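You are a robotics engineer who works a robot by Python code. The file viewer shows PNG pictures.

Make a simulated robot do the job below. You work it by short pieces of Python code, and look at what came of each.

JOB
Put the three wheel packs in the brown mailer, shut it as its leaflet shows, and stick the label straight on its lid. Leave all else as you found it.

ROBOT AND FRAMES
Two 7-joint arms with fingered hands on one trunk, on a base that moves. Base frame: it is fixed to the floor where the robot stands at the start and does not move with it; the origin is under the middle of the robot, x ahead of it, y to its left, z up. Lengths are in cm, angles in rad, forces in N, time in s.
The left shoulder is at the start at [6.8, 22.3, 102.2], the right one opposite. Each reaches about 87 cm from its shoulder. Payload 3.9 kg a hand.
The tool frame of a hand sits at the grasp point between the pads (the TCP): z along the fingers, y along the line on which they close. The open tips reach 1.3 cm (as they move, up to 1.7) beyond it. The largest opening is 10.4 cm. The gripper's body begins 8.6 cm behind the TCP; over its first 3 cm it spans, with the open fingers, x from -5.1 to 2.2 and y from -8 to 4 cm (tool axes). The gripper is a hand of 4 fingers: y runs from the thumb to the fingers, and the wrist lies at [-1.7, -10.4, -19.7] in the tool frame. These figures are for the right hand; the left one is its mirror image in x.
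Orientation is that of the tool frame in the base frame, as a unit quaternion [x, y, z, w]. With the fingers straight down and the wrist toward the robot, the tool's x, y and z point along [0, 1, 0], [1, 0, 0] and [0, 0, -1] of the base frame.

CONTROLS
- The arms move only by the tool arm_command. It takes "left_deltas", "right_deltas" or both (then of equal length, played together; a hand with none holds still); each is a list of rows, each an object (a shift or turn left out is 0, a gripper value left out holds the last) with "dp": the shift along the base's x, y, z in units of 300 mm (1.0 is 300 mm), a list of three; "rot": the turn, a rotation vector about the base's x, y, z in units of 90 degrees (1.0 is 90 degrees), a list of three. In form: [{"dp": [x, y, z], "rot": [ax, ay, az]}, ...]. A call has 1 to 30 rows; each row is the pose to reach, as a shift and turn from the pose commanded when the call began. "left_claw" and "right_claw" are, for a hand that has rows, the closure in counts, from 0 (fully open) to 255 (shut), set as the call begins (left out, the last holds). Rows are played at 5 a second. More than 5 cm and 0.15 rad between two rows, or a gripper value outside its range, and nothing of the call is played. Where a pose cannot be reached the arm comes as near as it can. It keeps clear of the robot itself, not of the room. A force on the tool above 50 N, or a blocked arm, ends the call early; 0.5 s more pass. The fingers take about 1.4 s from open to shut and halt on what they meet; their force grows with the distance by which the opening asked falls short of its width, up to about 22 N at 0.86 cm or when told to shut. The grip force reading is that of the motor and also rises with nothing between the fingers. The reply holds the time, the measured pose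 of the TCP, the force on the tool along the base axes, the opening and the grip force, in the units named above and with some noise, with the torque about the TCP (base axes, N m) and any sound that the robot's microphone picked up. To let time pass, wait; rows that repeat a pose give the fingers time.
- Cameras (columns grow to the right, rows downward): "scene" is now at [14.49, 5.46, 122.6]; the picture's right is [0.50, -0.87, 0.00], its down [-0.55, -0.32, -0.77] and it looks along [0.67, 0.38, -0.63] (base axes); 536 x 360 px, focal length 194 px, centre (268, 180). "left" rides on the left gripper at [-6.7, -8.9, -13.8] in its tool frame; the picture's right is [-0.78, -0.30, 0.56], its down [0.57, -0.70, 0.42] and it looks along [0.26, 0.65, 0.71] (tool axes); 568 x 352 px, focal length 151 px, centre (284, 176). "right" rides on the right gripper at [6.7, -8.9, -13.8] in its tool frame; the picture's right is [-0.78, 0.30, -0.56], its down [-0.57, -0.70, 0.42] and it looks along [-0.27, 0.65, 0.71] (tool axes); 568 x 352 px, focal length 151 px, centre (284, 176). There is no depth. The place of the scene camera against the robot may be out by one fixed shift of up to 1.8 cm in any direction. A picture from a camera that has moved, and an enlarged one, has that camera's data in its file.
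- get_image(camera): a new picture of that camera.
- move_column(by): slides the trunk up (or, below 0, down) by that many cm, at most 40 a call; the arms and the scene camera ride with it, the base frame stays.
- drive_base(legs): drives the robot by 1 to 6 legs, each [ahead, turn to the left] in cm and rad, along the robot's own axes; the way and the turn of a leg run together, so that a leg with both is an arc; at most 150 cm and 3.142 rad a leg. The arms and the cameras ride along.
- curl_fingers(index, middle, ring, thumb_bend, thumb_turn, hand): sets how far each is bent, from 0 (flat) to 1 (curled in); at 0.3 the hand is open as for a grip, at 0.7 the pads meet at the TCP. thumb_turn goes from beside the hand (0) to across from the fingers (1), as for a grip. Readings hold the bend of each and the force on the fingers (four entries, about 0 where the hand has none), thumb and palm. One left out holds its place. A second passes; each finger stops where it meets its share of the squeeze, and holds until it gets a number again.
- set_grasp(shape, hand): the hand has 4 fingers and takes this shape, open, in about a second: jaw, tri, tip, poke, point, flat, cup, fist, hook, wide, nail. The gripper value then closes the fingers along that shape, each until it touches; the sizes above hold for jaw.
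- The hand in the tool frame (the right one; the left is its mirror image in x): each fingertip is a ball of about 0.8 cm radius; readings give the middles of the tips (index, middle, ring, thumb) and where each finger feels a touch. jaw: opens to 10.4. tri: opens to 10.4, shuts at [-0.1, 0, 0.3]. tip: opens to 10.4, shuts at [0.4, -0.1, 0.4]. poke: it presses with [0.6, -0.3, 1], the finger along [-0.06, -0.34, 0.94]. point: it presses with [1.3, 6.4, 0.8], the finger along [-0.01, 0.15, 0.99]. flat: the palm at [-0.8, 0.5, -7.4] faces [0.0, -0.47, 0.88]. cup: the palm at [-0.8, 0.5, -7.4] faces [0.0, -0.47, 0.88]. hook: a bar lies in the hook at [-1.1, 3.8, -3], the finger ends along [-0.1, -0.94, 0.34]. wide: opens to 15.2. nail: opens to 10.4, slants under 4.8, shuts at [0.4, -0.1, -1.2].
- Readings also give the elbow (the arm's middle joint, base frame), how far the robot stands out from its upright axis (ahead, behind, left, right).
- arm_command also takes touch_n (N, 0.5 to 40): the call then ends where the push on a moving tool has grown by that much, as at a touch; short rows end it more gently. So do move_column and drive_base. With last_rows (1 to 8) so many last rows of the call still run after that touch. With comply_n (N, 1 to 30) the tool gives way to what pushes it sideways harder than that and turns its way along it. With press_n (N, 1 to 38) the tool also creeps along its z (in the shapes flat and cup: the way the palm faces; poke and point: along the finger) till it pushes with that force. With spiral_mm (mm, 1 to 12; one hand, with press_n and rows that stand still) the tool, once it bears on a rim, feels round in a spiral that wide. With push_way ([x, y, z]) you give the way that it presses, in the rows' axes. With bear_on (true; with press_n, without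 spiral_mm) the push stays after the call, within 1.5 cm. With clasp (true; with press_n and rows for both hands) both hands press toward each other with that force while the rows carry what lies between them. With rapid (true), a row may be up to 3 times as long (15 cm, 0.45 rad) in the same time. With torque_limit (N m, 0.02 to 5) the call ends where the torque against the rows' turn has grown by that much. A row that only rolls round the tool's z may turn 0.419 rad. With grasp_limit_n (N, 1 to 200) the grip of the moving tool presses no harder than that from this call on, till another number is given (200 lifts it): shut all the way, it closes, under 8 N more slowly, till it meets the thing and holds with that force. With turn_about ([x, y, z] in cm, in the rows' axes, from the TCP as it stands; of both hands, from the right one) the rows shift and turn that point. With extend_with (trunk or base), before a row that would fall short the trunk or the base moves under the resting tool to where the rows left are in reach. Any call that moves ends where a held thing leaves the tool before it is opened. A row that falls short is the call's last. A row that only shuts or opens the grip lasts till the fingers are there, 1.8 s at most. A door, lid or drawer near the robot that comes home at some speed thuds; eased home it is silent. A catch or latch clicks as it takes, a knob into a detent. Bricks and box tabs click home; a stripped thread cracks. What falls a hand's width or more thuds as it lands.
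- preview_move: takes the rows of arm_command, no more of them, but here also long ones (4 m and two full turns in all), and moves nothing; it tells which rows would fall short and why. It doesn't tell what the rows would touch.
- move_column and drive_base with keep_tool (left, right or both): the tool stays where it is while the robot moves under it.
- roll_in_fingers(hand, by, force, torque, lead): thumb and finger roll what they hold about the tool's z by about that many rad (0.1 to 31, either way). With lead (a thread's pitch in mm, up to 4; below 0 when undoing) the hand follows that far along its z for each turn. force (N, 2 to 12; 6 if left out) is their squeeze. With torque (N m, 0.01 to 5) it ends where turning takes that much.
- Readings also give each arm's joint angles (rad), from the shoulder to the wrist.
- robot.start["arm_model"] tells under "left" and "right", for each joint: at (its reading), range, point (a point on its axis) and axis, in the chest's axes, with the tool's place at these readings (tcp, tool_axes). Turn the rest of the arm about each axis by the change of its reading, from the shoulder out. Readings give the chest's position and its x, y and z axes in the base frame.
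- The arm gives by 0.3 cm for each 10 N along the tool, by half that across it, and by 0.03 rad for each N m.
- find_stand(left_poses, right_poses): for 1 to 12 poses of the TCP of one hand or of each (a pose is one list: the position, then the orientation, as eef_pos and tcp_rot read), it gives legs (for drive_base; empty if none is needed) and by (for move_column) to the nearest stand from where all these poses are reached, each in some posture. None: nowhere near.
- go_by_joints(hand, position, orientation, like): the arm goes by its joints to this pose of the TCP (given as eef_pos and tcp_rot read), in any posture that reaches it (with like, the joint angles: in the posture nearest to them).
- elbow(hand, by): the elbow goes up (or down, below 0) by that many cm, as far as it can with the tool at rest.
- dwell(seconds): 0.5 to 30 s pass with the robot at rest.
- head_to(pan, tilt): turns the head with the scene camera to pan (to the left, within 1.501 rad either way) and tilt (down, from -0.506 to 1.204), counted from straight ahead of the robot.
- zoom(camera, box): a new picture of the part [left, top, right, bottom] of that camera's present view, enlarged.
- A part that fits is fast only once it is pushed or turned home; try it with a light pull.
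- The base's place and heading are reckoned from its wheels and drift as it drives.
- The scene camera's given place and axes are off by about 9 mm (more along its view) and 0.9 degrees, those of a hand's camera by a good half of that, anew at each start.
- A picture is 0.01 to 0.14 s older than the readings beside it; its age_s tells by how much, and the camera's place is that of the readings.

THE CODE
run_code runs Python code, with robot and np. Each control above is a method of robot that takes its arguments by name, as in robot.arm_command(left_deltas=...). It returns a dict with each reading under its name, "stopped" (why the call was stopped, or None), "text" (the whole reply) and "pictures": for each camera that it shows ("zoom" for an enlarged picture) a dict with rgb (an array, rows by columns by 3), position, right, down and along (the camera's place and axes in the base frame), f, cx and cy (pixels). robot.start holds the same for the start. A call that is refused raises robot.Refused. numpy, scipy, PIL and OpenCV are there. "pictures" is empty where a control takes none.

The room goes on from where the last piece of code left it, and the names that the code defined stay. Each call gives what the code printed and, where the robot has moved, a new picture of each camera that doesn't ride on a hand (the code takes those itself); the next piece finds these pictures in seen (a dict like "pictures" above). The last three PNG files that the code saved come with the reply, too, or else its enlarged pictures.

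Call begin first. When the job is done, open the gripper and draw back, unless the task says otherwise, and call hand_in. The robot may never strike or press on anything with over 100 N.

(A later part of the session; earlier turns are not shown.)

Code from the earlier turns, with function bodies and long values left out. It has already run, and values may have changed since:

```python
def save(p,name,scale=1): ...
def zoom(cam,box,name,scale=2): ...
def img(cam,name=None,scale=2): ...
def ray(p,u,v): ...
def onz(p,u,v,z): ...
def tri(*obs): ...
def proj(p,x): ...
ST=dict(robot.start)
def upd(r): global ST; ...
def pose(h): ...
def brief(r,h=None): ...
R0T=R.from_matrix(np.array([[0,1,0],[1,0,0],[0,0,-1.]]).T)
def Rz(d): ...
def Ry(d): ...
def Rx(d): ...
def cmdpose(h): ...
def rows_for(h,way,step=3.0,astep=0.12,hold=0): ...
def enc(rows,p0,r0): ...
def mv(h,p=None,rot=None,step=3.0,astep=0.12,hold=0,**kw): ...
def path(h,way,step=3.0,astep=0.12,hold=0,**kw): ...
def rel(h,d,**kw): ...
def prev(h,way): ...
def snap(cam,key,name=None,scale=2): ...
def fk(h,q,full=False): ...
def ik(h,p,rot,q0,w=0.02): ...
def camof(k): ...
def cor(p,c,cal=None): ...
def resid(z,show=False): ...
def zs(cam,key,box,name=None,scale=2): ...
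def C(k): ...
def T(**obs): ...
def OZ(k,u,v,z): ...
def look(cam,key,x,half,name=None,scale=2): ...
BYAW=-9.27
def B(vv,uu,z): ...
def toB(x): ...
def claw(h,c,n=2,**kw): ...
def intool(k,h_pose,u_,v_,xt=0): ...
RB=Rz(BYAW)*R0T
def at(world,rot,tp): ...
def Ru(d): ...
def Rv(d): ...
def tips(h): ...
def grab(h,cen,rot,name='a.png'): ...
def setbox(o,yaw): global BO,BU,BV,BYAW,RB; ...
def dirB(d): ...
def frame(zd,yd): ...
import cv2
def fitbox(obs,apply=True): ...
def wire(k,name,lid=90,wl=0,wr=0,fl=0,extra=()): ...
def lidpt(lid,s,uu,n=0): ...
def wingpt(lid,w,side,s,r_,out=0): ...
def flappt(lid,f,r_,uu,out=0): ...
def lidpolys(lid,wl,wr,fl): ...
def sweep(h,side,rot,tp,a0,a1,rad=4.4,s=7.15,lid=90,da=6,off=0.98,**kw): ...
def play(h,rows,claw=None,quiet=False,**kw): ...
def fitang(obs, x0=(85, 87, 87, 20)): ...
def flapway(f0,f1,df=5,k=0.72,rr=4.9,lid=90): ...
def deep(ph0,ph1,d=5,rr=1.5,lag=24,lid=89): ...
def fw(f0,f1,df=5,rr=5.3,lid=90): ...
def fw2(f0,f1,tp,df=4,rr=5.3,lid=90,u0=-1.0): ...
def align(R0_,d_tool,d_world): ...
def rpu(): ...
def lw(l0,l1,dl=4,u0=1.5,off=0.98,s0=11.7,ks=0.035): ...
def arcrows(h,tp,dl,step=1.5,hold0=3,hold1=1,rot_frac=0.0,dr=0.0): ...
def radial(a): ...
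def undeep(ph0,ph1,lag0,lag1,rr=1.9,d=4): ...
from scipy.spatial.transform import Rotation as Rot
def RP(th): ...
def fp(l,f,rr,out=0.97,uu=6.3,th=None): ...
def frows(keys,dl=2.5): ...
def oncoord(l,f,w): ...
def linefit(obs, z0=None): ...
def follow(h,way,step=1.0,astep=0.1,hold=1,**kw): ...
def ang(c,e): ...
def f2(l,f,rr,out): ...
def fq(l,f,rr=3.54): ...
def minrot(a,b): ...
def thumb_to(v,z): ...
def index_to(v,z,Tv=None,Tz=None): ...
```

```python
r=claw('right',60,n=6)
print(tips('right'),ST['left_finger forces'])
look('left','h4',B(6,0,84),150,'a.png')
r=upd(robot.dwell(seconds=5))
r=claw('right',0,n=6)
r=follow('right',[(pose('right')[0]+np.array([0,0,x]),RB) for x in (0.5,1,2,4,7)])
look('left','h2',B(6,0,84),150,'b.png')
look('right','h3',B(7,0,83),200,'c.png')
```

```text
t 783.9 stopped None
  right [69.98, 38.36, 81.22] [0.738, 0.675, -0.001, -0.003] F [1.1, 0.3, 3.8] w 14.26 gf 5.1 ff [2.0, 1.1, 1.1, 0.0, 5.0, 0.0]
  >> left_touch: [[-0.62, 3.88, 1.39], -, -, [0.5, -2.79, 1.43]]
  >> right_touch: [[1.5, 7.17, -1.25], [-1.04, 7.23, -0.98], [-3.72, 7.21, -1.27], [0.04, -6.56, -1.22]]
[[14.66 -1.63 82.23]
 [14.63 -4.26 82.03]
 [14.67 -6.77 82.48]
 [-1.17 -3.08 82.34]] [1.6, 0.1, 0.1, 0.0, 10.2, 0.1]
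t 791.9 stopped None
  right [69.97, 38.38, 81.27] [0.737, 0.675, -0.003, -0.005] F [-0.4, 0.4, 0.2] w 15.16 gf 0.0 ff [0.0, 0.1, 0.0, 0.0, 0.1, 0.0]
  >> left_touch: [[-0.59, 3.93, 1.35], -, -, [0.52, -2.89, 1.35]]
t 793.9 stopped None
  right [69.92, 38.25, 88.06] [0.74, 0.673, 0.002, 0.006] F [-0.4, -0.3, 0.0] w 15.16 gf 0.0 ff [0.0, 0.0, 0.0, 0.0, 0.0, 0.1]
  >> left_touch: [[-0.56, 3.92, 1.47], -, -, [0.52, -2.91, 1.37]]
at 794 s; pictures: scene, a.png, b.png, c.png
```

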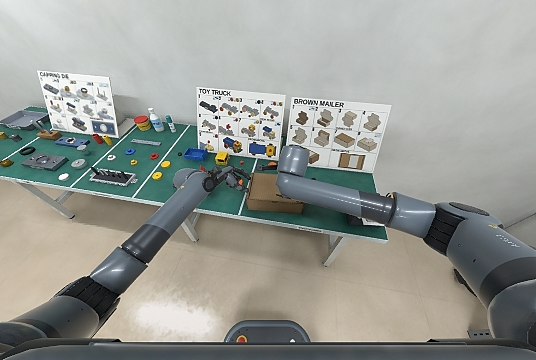

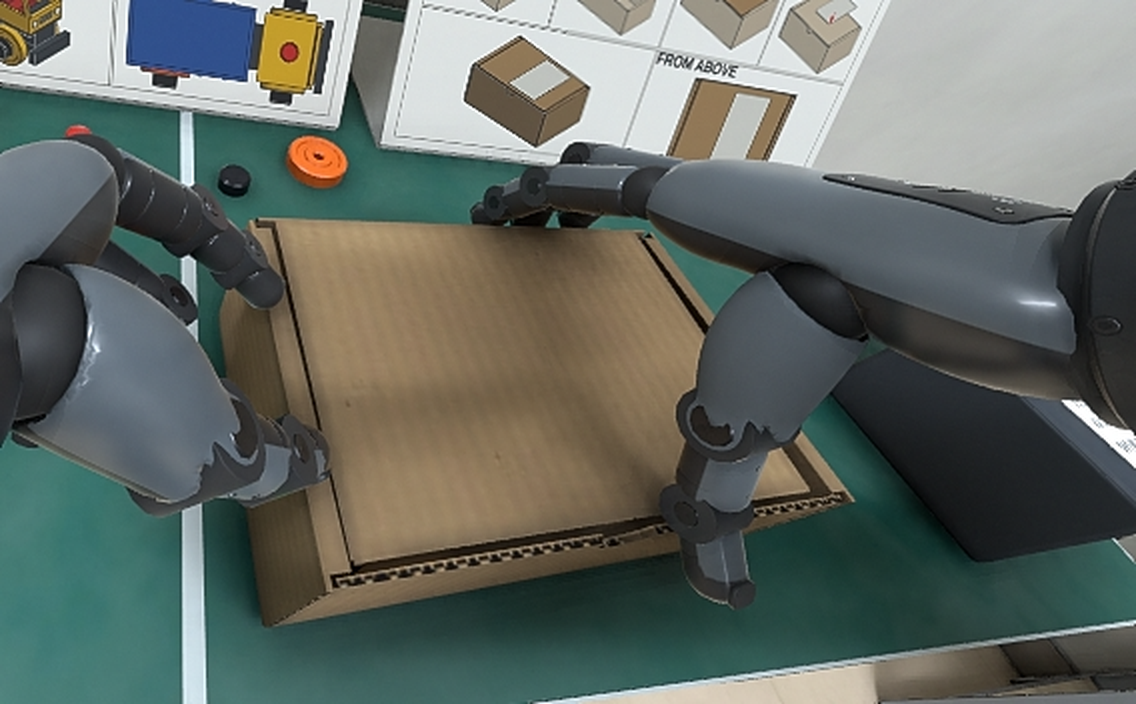

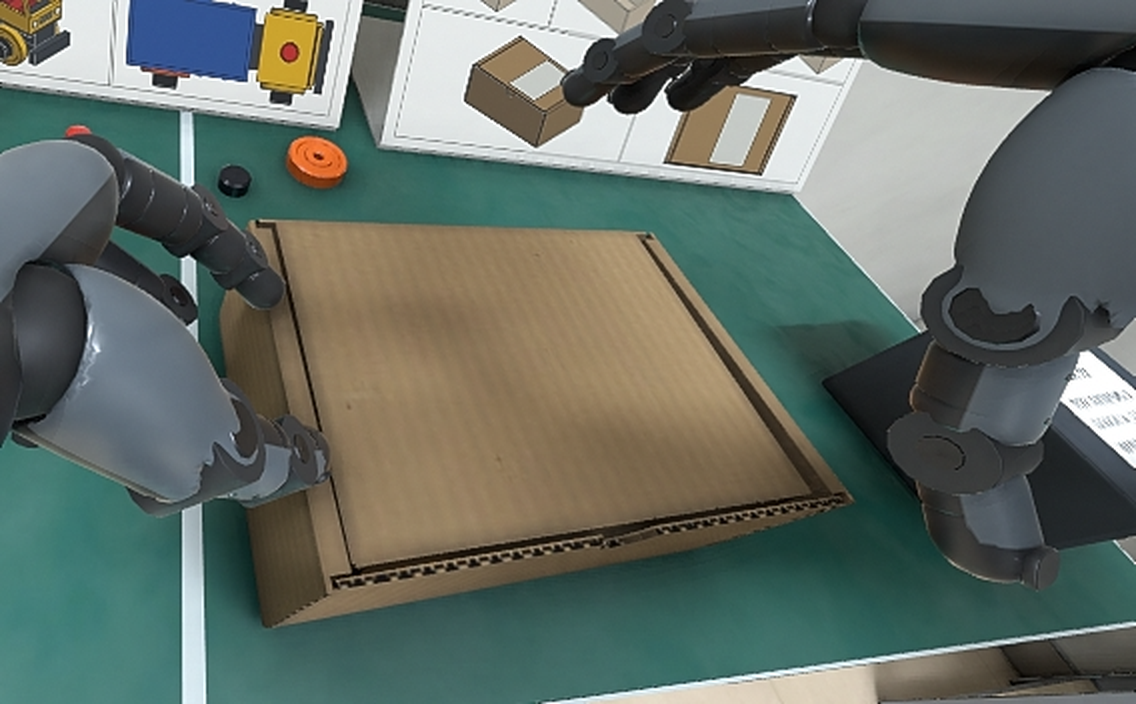

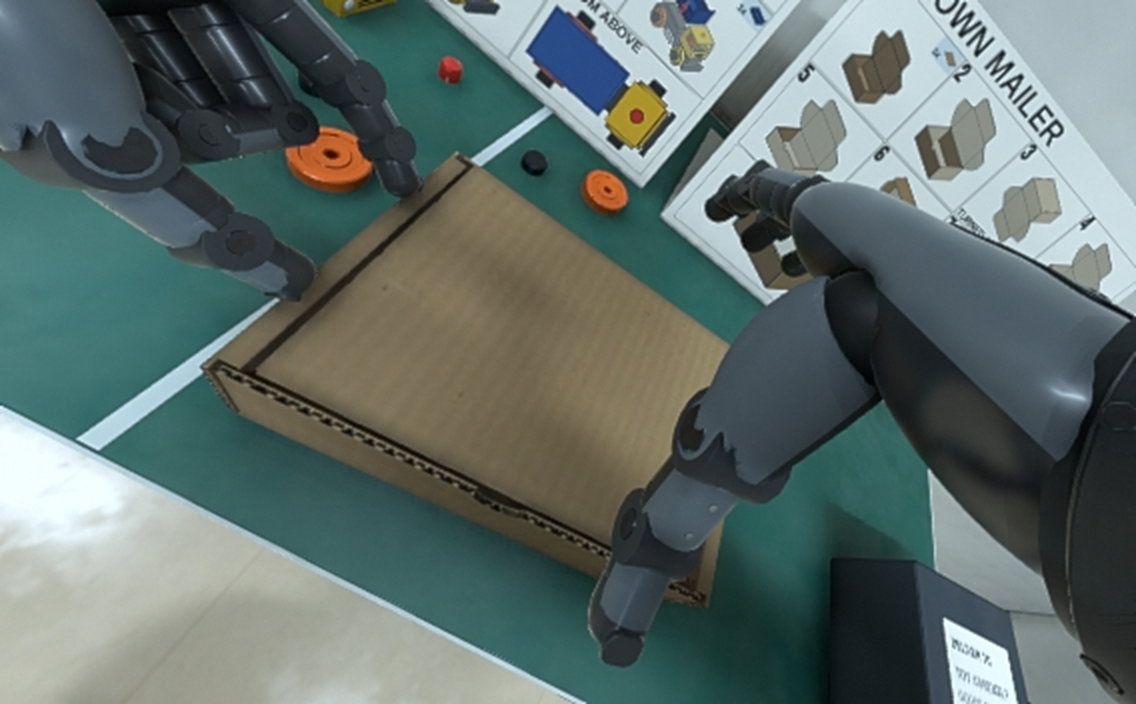

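```python
p,q=pose('left')
r=follow('left',[(p+np.array([0,0,x]),q) for x in (0.3,0.6,1.2,2.5)]+[(p+np.array([-1,3,7]),q)])
r=upd(robot.set_grasp(shape='jaw',hand='right'))
r=path('right',[(B(5,-8,96),RB),(np.array([56,12,98.]),R0T)],step=3,hold=1)
r=upd(robot.dwell(seconds=5))
look('scene','h1',B(6,0,81),40,'a.png')
look('scene','l1',np.array([61,7.5,81]),30,'b.png')
look('right','l2',np.array([61,7.5,81]),150,'c.png')
print(ST['right_joint angles'])
```

```text
t 794.9 stopped stopped in row 3 (left hand): the held thing left the tool; the commanded pose is now the measured one
  left [70.5, 53.06, 83.46] [0.615, 0.675, -0.322, 0.25] F [0.3, 1.0, 1.0] w 4.57 gf 0.6 ff [0.0, 0.0, 0.0, 0.0, 1.7, 0.1]
  >> left_touch: [-, -, -, [0.55, -2.71, 1.41]]
  >> stopped in row 3 (left hand): the held thing left the tool; the commanded pose is now the measured one
t 797.4 stopped None
  left [69.49, 55.76, 90.29] [0.617, 0.674, -0.319, 0.252] F [0.1, -0.2, -0.3] w 4.6 gf 0.1 ff [0.0, 0.1, 0.1, 0.0, 0.1, 0.0]
t 802.3 stopped None
  right [55.78, 12.29, 97.97] [0.707, 0.707, 0.002, 0.0] F [0.0, -0.3, 0.0] w 9.42 gf 0.1 ff [0.1, 0.0, 0.1, 0.0, 0.0, 0.0]
[0.08, 2.065, -0.62, 2.477, 0.578, -0.576, 1.517]
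at 809 s; pictures: scene, a.png, b.png, c.png
```

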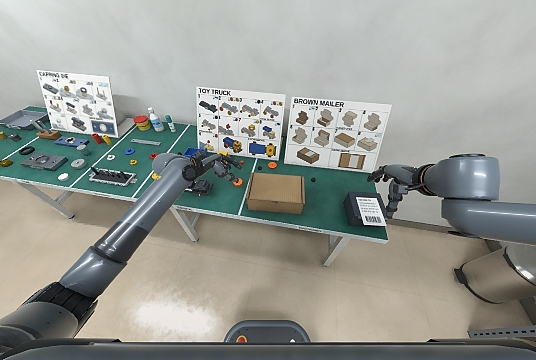

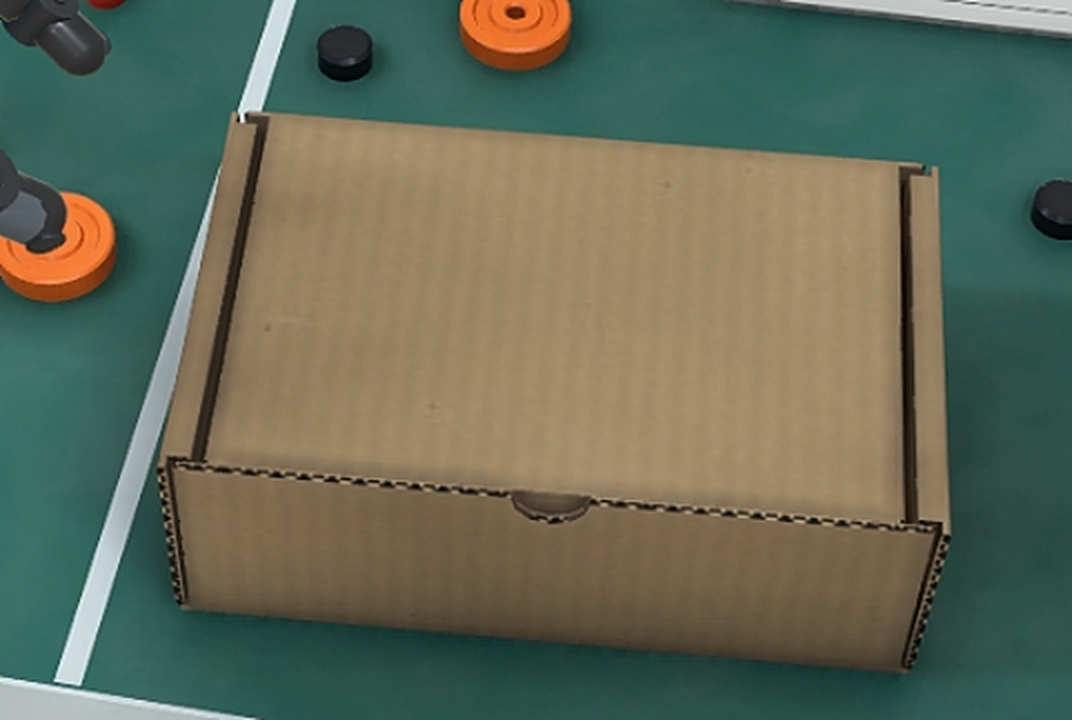

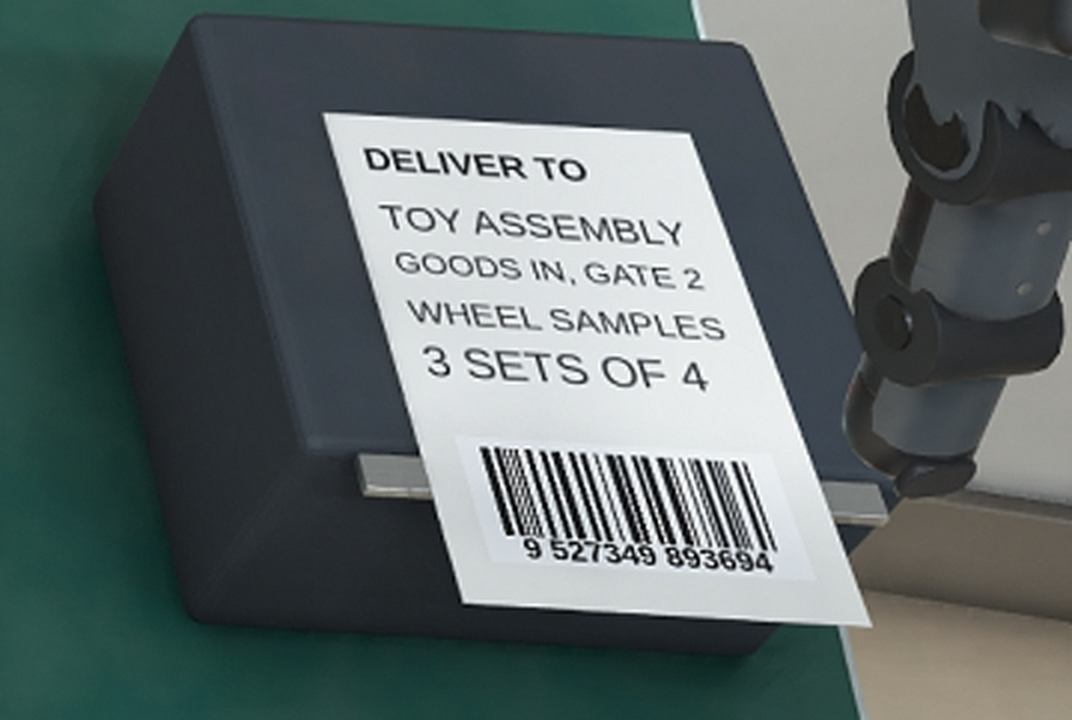

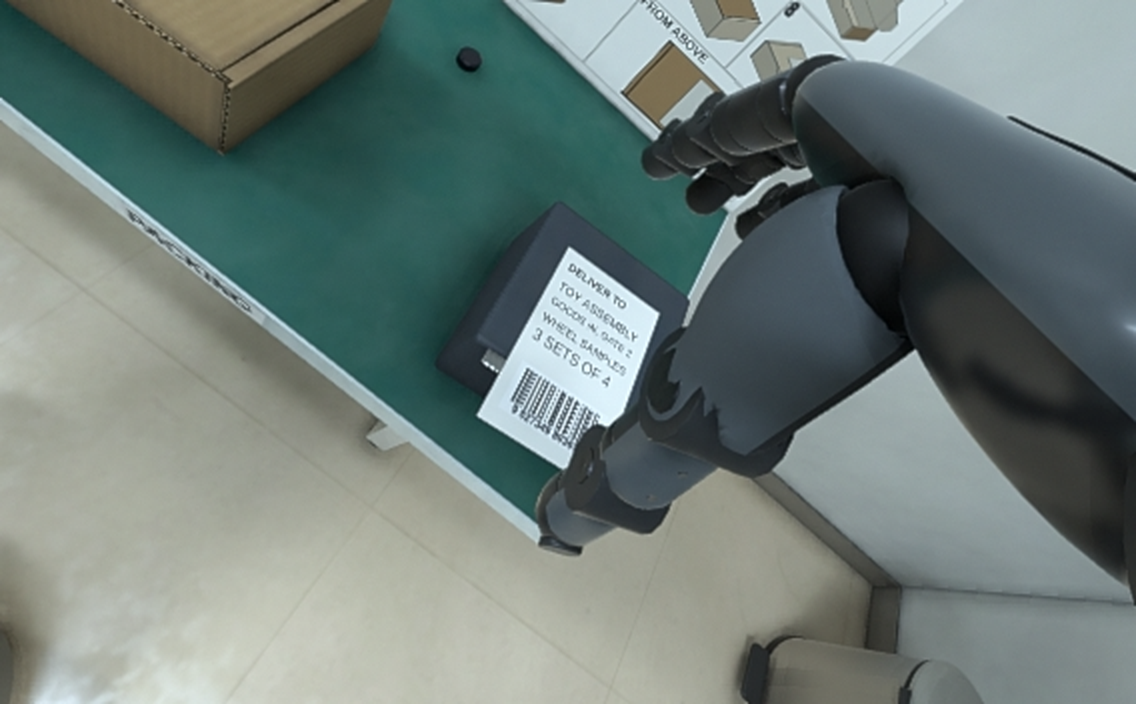

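```python
print(T(l1=(324,113),l2=(569,247)),T(l1=(690,133),l2=(659,313)),T(l1=(463,602),l2=(477,415)))
zs('scene','leaf2',[332,146,372,173],'a.png',2)
r=path('right',[(np.array([60,-4,95.]),R0T)],step=3,hold=2)
look('right','l3',np.array([61,7.5,81]),110,'b.png')
print(ST['right_joint angles'])
```

```text
(array([66.67, 10.87, 82.11]), array([0.01, 0.01])) (array([66.95,  2.69, 81.27]), array([0., 0.])) (array([55.14, 11.43, 82.19]), array([0.05, 0.05]))
t 813.2 stopped None
  right [60.13, -4.1, 95.43] [0.707, 0.707, 0.0, 0.001] F [0.1, 0.8, -0.3] w 9.42 gf 0.0 ff [0.1, 0.1, 0.1, 0.0, 0.0, 0.0]
[-0.157, 2.042, -0.503, 2.035, 1.035, -0.227, 0.948]
at 814 s; pictures: scene, a.png, b.png
```

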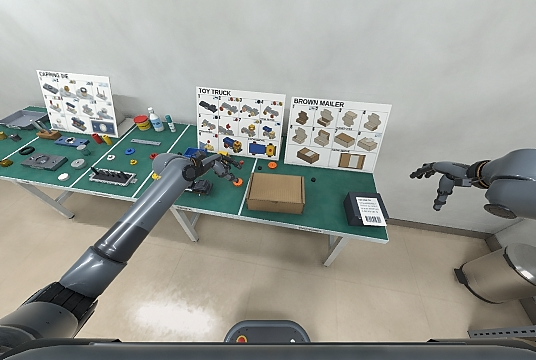

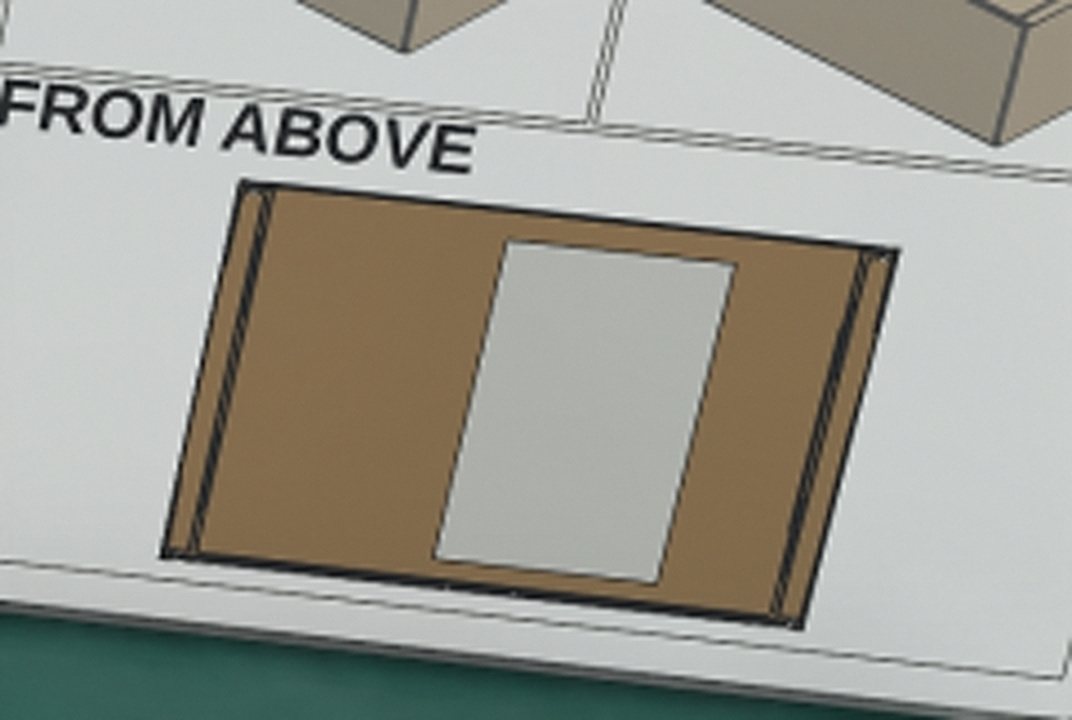

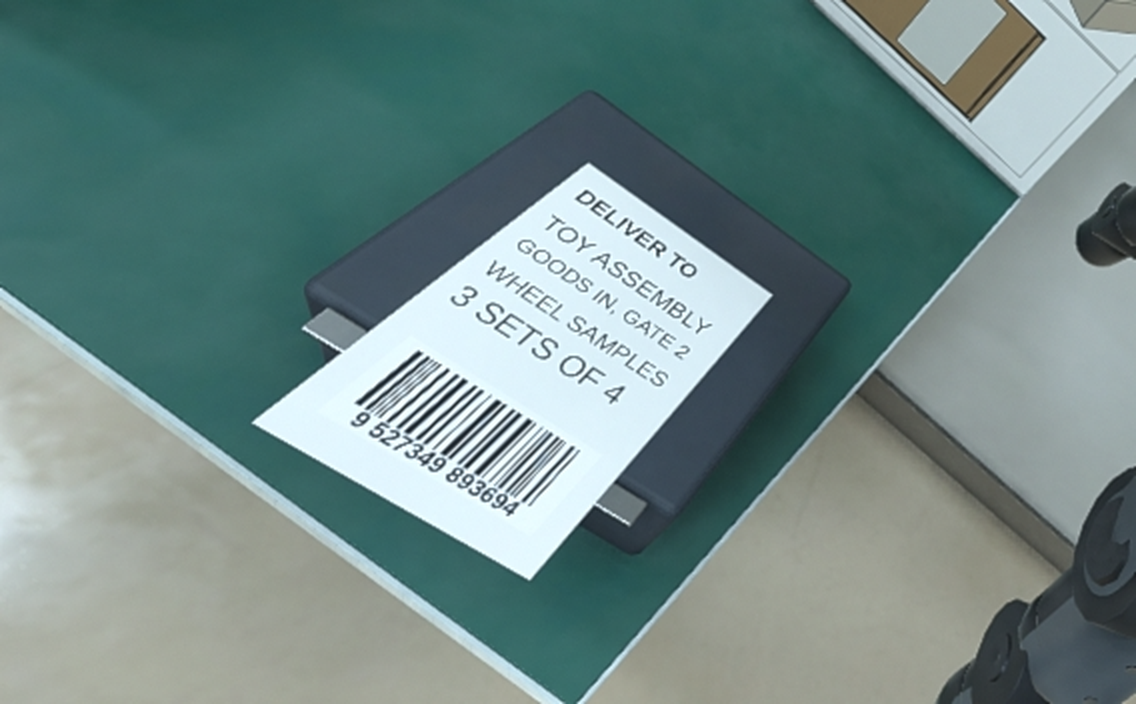

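```python
LC={}
LC['TL']=T(l1=(324,113),l2=(569,247),l3=(588,163))
LC['TR']=T(l1=(690,133),l3=(772,295))
LC['BL']=T(l1=(463,602),l2=(477,415),l3=(252,423))
LC['BR']=T(l1=(872,626),l3=(530,580))
for k,v in LC.items(): print(k,v)
print('bar',T(l1=(365,488),l3=(303,328)),T(l1=(886,516),l3=(631,526)))
for z_ in (82.3,82.5):
    P=[OZ('l3',*px,z_) for px in[(588,163),(772,295),(530,580),(252,423)]]
    print(z_,np.round(P,2),[round(np.linalg.norm(P[i]-P[(i+1)%4]),2) for i in range(4)])
    P=[OZ('l1',*px,z_) for px in[(324,113),(690,133),(872,626),(463,602)]]
    print(z_,np.round(P,2),[round(np.linalg.norm(P[i]-P[(i+1)%4]),2) for i in range(4)])
Hm=cv2.getPerspectiveTransform(np.float32([(239,180),(900,250),(803,629),(161,557)]),np.float32([(13.3,10.9),(13.3,-10.9),(0,-10.9),(0,10.9)]))
print(cv2.perspectiveTransform(np.float32([[(506,240),(736,265),(657,584),(435,558)]]),Hm).round(2))
```

```text
TL (array([66.32, 11.1 , 82.65]), array([0.07, 0.08, 0.07]))
TR (array([66.07,  3.55, 82.54]), array([0.05, 0.05]))
BL (array([54.99, 11.6 , 82.58]), array([0.07, 0.1 , 0.05]))
BR (array([54.71,  4.04, 82.46]), array([0.01, 0.01]))
bar (array([57.51, 12.72, 82.36]), array([0.02, 0.02])) (array([57.15,  2.73, 82.27]), array([0.02, 0.02]))
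82.3 [[66.59 11.25 82.3 ]
 [66.26  3.56 82.3 ]
 [54.74  4.05 82.3 ]
 [55.06 11.73 82.3 ]] [np.float64(7.7), np.float64(11.53), np.float64(7.69), np.float64(11.54)]
82.3 [[66.52 10.98 82.3 ]
 [66.19  3.39 82.3 ]
 [54.79  3.92 82.3 ]
 [55.11 11.52 82.3 ]] [np.float64(7.6), np.float64(11.41), np.float64(7.61), np.float64(11.42)]
82.5 [[66.48 11.19 82.5 ]
 [66.15  3.56 82.5 ]
 [54.71  4.04 82.5 ]
 [55.03 11.67 82.5 ]] [np.float64(7.64), np.float64(11.45), np.float64(7.64), np.float64(11.46)]
82.5 [[66.37 11.09 82.5 ]
 [66.05  3.53 82.5 ]
 [54.68  4.06 82.5 ]
 [55.   11.63 82.5 ]] [np.float64(7.57), np.float64(11.38), np.float64(7.58), np.float64(11.38)]
[[[12.24  1.81]
  [12.22 -5.79]
  [ 1.   -5.75]
  [ 1.05  1.76]]]
at 814 s; pictures: none, as the robot has not moved
```

```python
fitbox([('h1','FLb',(181,604)),('h1','FRb',(908,671)),('h1','FLt',(158,468)),('h1','FRt',(950,537)),('h1','BLt',(231,113)),('h1','BRt',(938,167))],apply=False)
LY=-2.5
def RLab(th,yaw=LY): return Rot.from_euler('z',yaw,degrees=True)*Rot.from_euler('y',-(90-th),degrees=True)*R0T
LE=np.array([54.85,7.82,82.52]); LD=np.array([np.cos(np.radians(LY)),np.sin(np.radians(LY)),0])
TPT=np.array([-0.1,0,0.3])
print(RLab(10).as_matrix().round(2))
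for th in (5,15,25):
    print(th)
    prev('right',[(np.array([50,6,92.]),RLab(60)),(at(LE-LD*4,RLab(th),TPT),RLab(th)),(at(LE+LD*1,RLab(th),TPT),RLab(th)),(at(LE+LD*2+[0,0,8],RLab(35),TPT),RLab(35)),(at(B(2,-2,85),RLab(40,BYAW),TPT),RLab(40,BYAW))])
```

```text
box [63.75 41.57 -4.51] res [0.12 0.06 0.17 0.21 0.13 0.13]
[[ 0.04  0.17  0.98]
 [ 1.   -0.01 -0.04]
 [-0.    0.98 -0.17]]
5
every row is in reach
right fingertips at the last pose, as now bent (base frame): [[69.1, 40.7, 89.3], [69.1, 38.4, 89.3], [68.6, 36.1, 89.5], [61.2, 40.3, 80.3]]
15
every row is in reach
right fingertips at the last pose, as now bent (base frame): [[69.1, 40.7, 89.3], [69.1, 38.4, 89.3], [68.6, 36.1, 89.5], [61.2, 40.3, 80.3]]
25
every row is in reach
right fingertips at the last pose, as now bent (base frame): [[69.1, 40.7, 89.3], [69.1, 38.4, 89.3], [68.6, 36.1, 89.5], [61.2, 40.3, 80.3]]
at 816 s; pictures: scene
```

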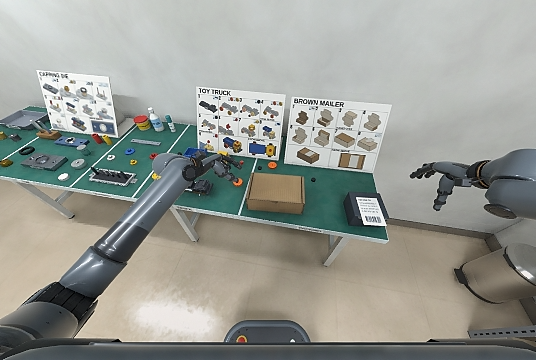

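```python
r=upd(robot.set_grasp(shape='tri',hand='right'))
r=claw('right',175,n=3,grasp_limit_n=13)
print(ST['right_fingertips'],ST['right_gripper_width'])
TH0=10
r=path('right',[(np.array([50,4,94.]),RLab(60)),(at(LE-LD*7+[0,0,4],RLab(25),TPT),RLab(25)),(at(LE-LD*3,RLab(TH0),TPT),RLab(TH0))],step=2.5,hold=2)
print(ST['right_joint angles'],ST['right_elbow'])
p,q=pose('right'); print([(p+q.apply(t)).round(2) for t in ST['right_fingertips']])
look('scene','l1',LE,30,'a.png')
look('right','l2',LE,90,'b.png')
look('left','l4',LE,50,'c.png')
```

```text
t 820.6 stopped None
  right [60.16, -4.08, 95.44] [0.708, 0.707, -0.001, 0.002] F [0.2, -0.2, 0.2] w 3.27 gf 0.0 ff [0.1, 0.0, 0.0, 0.1, 0.0, 0.1]
[[0.98, 2.35, 0.35], [-1.16, 2.43, 0.4], [-2.96, -0.7, -5.42], [0.06, -2.51, 0.31]] 3.27
t 824.6 stopped None
  right [51.36, 7.99, 82.3] [0.554, 0.529, 0.445, 0.464] F [-1.1, 0.0, -0.1] w 3.29 gf 0.1 ff [0.0, 0.0, 0.0, 0.0, 0.1, 0.1]
[0.302, 1.051, -1.702, 1.243, -1.421, -1.902, 2.936] [25.14, -2.36, 107.95]
[array([52.15,  8.93, 84.56]), array([52.12,  6.79, 84.62]), array([45.77,  5.27, 82.54]), array([51.23,  8.06, 79.77])]
at 825 s; pictures: scene, a.png, b.png, c.png
```

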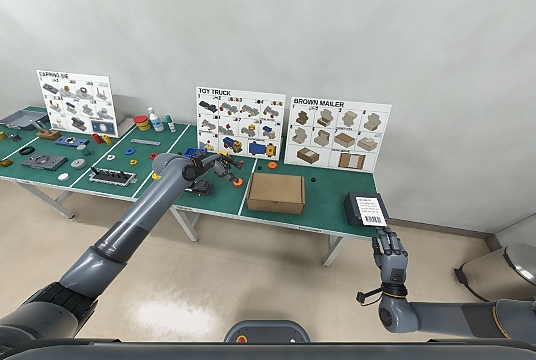

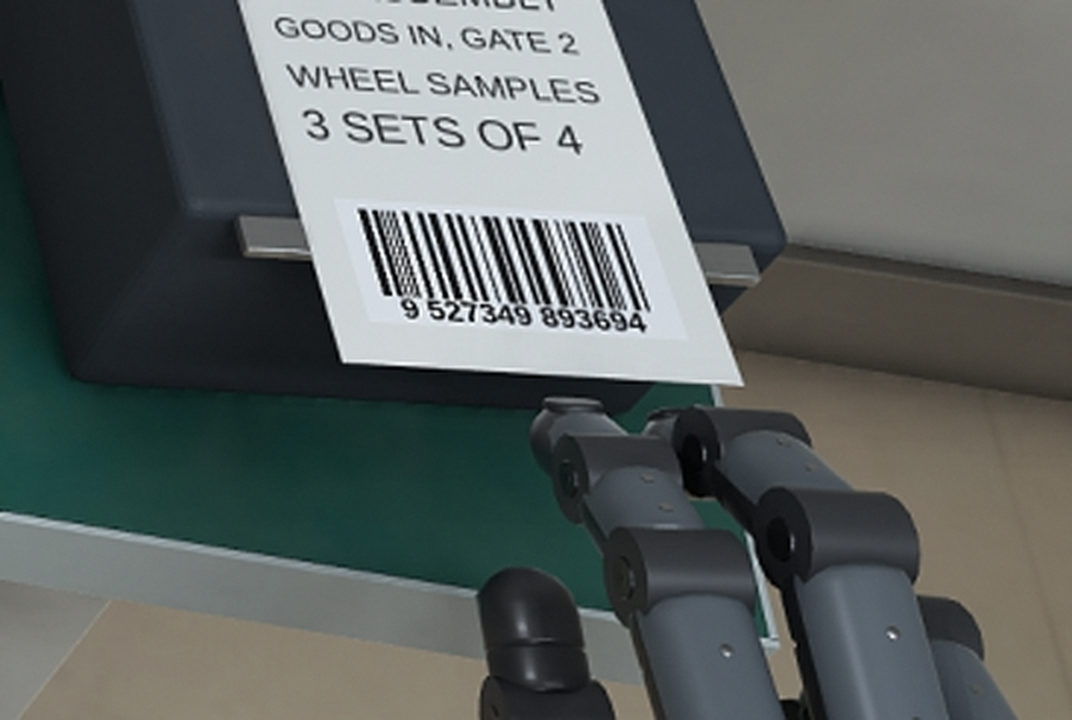

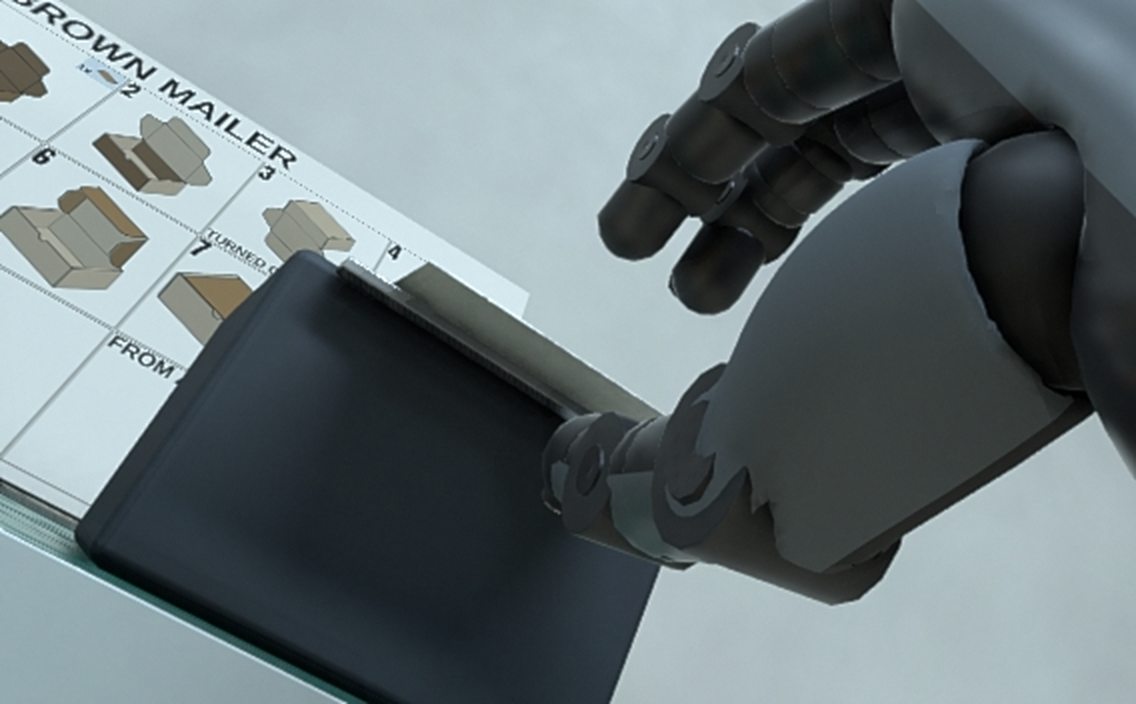

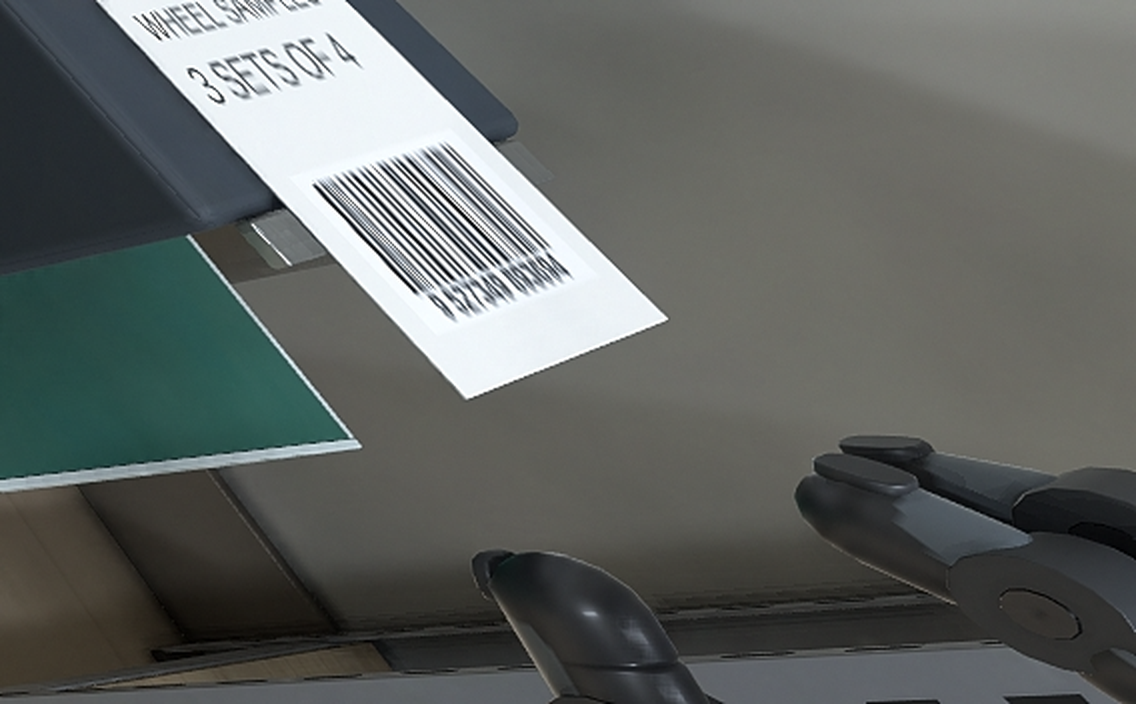

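```python
am=robot.start['arm_model']['right']
print(am if not isinstance(am,dict) else {k:(v if k!='joints' else [j['range'] for j in v]) for k,v in am.items()})
print(T(l2=(430,262),l1=(343,362),l4=(466,399)),T(l2=(430,262),l3=(252,423)),T(l1=(742,386),l4=(667,319),l3=(530,580)))
r=upd(robot.dwell(seconds=1)); print(ST['right_eef_pos'],at(LE-LD*3,RLab(TH0),TPT),ST['chest position'])
```

```text
{'at': [1.664, 0.70511, -1.17042, 1.56818, -1.97519, 1.49627, -1.93348], 'range': [[-1.15192, 2.96706], [-0.40143, 2.56563], [-2.56563, 2.56563], [0.03491, 2.51327], [-2.86234, 2.86234], [-2.00713, 2.00713], [-3.00197, 3.00197]], 'point': [[6.98, -15.37, 0.01], [9.03, -21.66, 2.15], [16.97, -24.7, 3.87], [36.46, -29.03, 8.34], [42.75, -19.92, 10.61], [45.74, 3.87, 10.7], [49.06, 3.87, 6.31]], 'axis': [[0.0, -0.9554, 0.2954], [0.0933, -0.2941, -0.9512], [0.915, -0.3512, 0.1983], [-0.2389, -0.0757, 0.9681], [0.3274, 0.9323, 0.1537], [-0.7465, 0.3549, -0.5628], [0.602, 0.0, -0.7985]], 'slides': [False, False, False, False, False, False, False], 'tcp': [56.19, 5.56, -8.95], 'tool_axes': [[0.0001, 1.0, 0.0001], [1.0, -0.0001, 0.0003], [0.0003, 0.0001, -1.0]]}
(array([55.02, 11.59, 82.49]), array([0.05, 0.05, 0.07])) (array([55.02, 11.63, 82.55]), array([0.03, 0.03])) (array([54.73,  4.03, 82.45]), array([0.06, 0.07, 0.02]))
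[51.38, 7.97, 82.31] [51.562  8.064 82.572] [10.14, 42.98, 123.85]
at 826 s; pictures: scene
```

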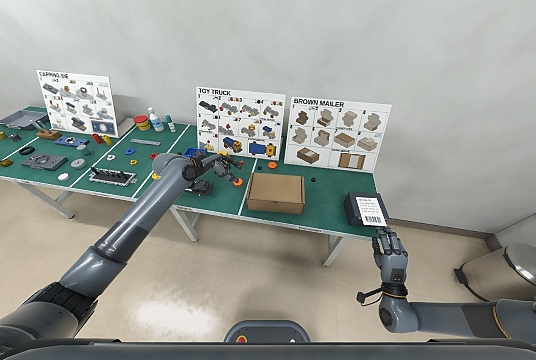

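```python
r=upd(robot.elbow(hand='right',by=-8)); print(r['stopped'],ST['right_joint angles'],ST['right_elbow'],ST['right_eef_pos'])
TH0=12
LE=np.array([54.87,7.82,82.5])
tgt=at(LE+LD*0.95,RLab(TH0),TPT)
r=mv('right',at(LE-LD*2,RLab(TH0),TPT),RLab(TH0),hold=2)
print(ST['right_eef_pos'],at(LE-LD*2,RLab(TH0),TPT),ST['right_joint angles'])
```

```text
None [-0.251, 0.888, -0.73, 1.253, -2.058, -1.48, 3.0] [13.09, -0.54, 104.58] [51.38, 7.88, 82.38]
t 828.2 stopped None
  right [52.6, 8.08, 82.4] [0.56, 0.536, 0.437, 0.456] F [0.0, -0.2, 0.3] w 3.29 gf 0.1 ff [0.0, 0.1, 0.0, 0.1, 0.0, 0.0]
[52.6, 8.08, 82.4] [52.583  8.02  82.562] [-0.241, 0.902, -0.73, 1.276, -2.039, -1.431, 2.985]
at 828 s; pictures: scene
```

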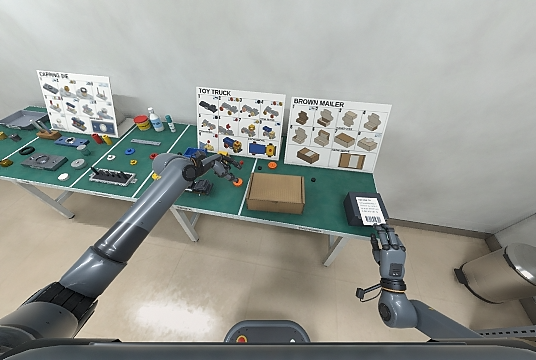

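```python
r=upd(robot.elbow(hand='right',by=2)); print(r['stopped'],ST['right_joint angles'],ST['right_elbow'],ST['right_eef_pos'])
prev('right',[(tgt,RLab(TH0))])
r=mv('right',tgt+np.array([0,0,0.1]),RLab(TH0),step=0.5,hold=2,touch_n=2)
print(ST['right_eef_pos'],tgt,ST['right_joint angles'])
p,q=pose('right'); print([(p+q.apply(t)).round(2) for t in ST['right_fingertips']], (q*RLab(TH0).inv()).as_rotvec(degrees=True))
look('scene','l1',LE,30,'a.png')
look('right','l2',LE,90,'b.png')
look('left','l4',LE,50,'c.png')
```

```text
None [-0.086, 0.997, -1.018, 1.262, -1.831, -1.566, 2.939] [17.09, -2.21, 106.04] [52.6, 8.05, 82.39]
every row is in reach
right fingertips at the last pose, as now bent (base frame): [[56.5, 8.7, 84.9], [56.4, 6.7, 84.9], [50.0, 5.1, 83.1], [55.3, 7.9, 80.1]]
t 831.0 stopped None
  right [55.57, 7.69, 82.72] [0.561, 0.539, 0.435, 0.453] F [-0.1, 0.6, 0.1] w 3.29 gf 0.1 ff [0.0, 0.0, 0.0, 0.0, 0.0, 0.0]
[55.57, 7.69, 82.72] [55.53   7.891 82.562] [-0.037, 0.988, -1.005, 1.236, -1.817, -1.508, 2.951]
[array([56.45,  8.64, 84.94]), array([56.43,  6.5 , 85.01]), array([50.01,  4.95, 83.18]), array([55.35,  7.76, 80.2 ])] [-0.008  0.174  0.196]
at 831 s; pictures: scene, a.png, b.png, c.png
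```

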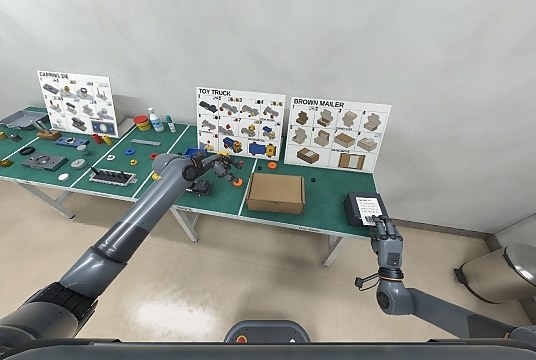

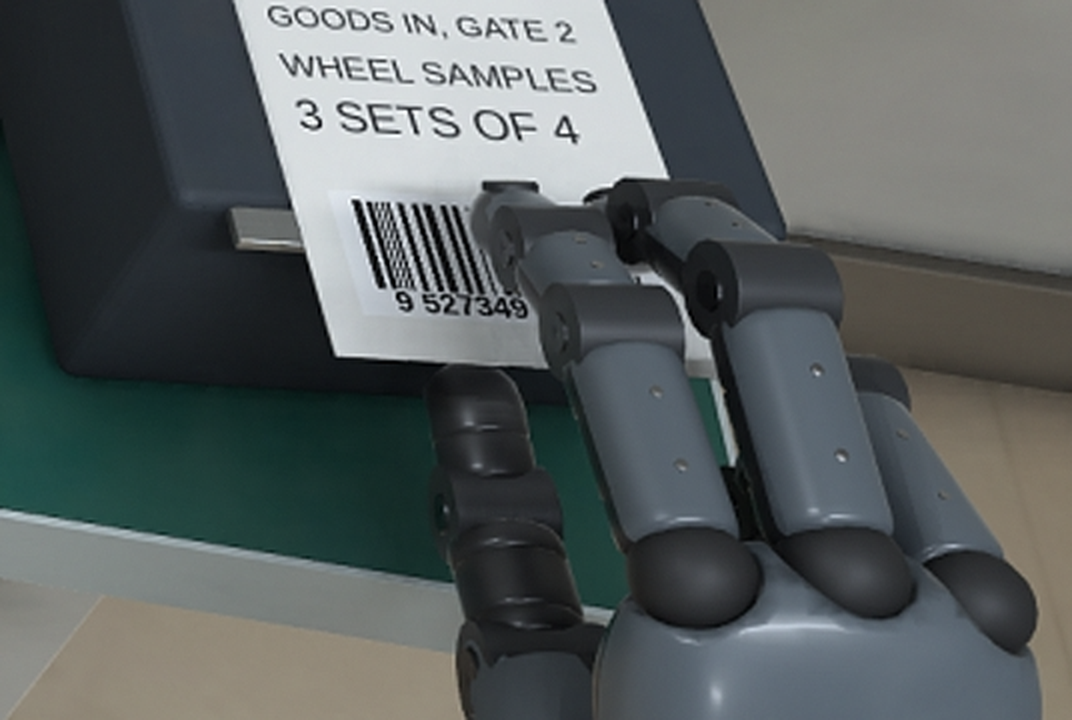

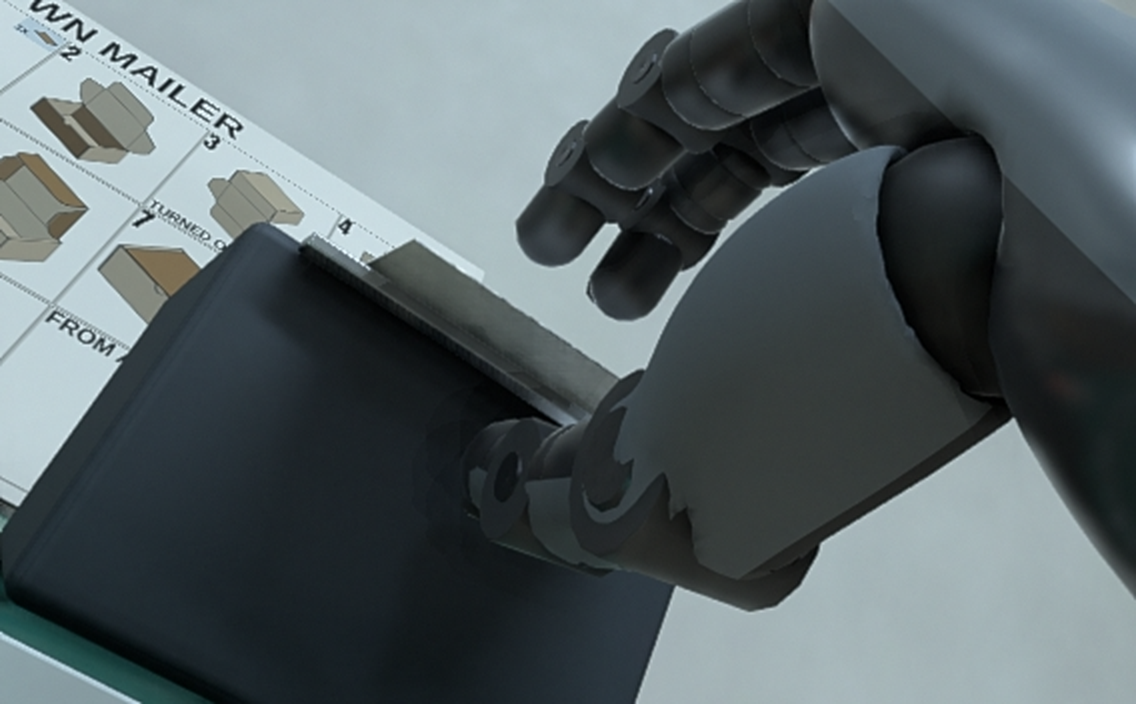

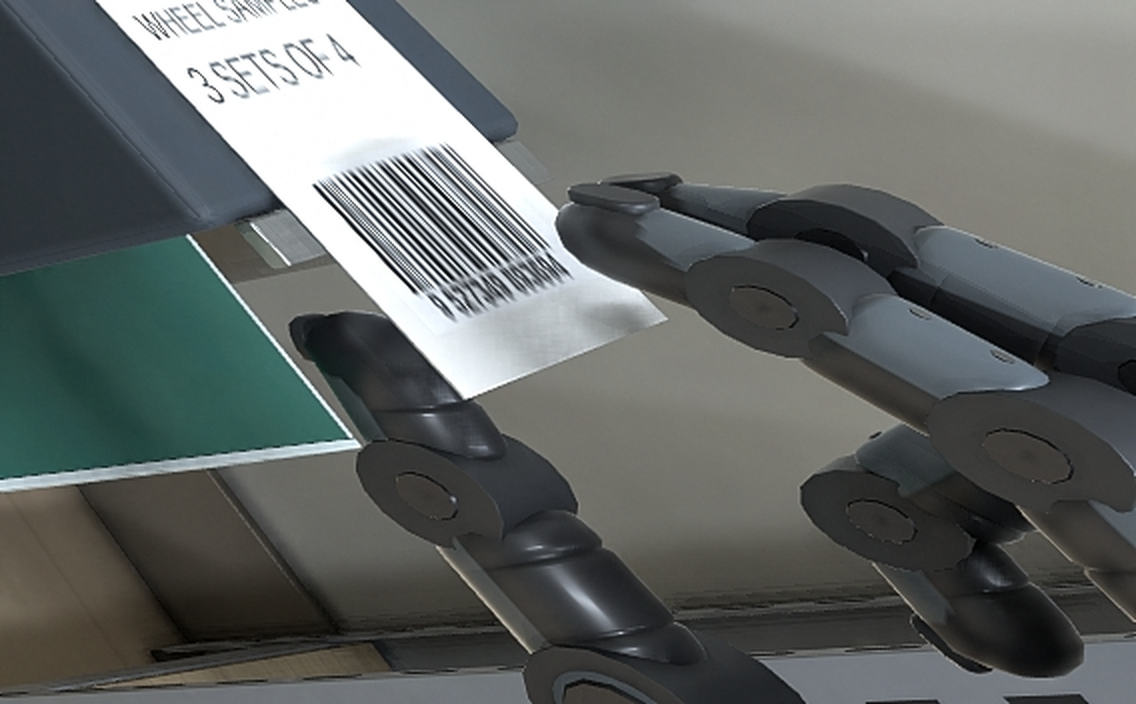

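```python
r=claw('right',225,n=3,grasp_limit_n=10)
r=claw('right',255,n=5)
p,q=pose('right'); print([(p+q.apply(t)).round(2) for t in ST['right_fingertips']],ST['right_fingertips'])
look('scene','l1',LE+LD*3,30,'a.png')
look('right','l2',LE,90,'b.png')
look('left','l4',LE+LD*2,60,'c.png')
```

```text
t 832.6 stopped None
  right [55.56, 7.7, 82.71] [0.562, 0.539, 0.434, 0.453] F [0.4, 0.5, -0.8] w 1.37 gf 0.1 ff [0.0, 0.1, 0.0, 0.0, 0.0, 0.0]
t 834.4 stopped None
  right [55.5, 7.86, 82.79] [0.562, 0.538, 0.434, 0.454] F [2.1, 0.2, 0.6] w 0.02 gf 10.0 ff [4.8, 3.9, 0.0, 0.1, 8.3, 0.1]
  >> right_touch: [[0.65, 0.0, 0.47], [-1.18, -0.04, 0.48], -, [0.01, -0.18, 0.09]]
[array([56.03,  8.55, 83.17]), array([55.95,  6.73, 83.18]), array([49.16,  5.21, 83.56]), array([55.5 ,  7.92, 81.94])] [[0.71, 0.48, 0.41], [-1.11, 0.49, 0.41], [-2.93, -0.56, -6.24], [0.06, -0.83, 0.18]]
at 834 s; pictures: scene, a.png, b.png, c.png
```

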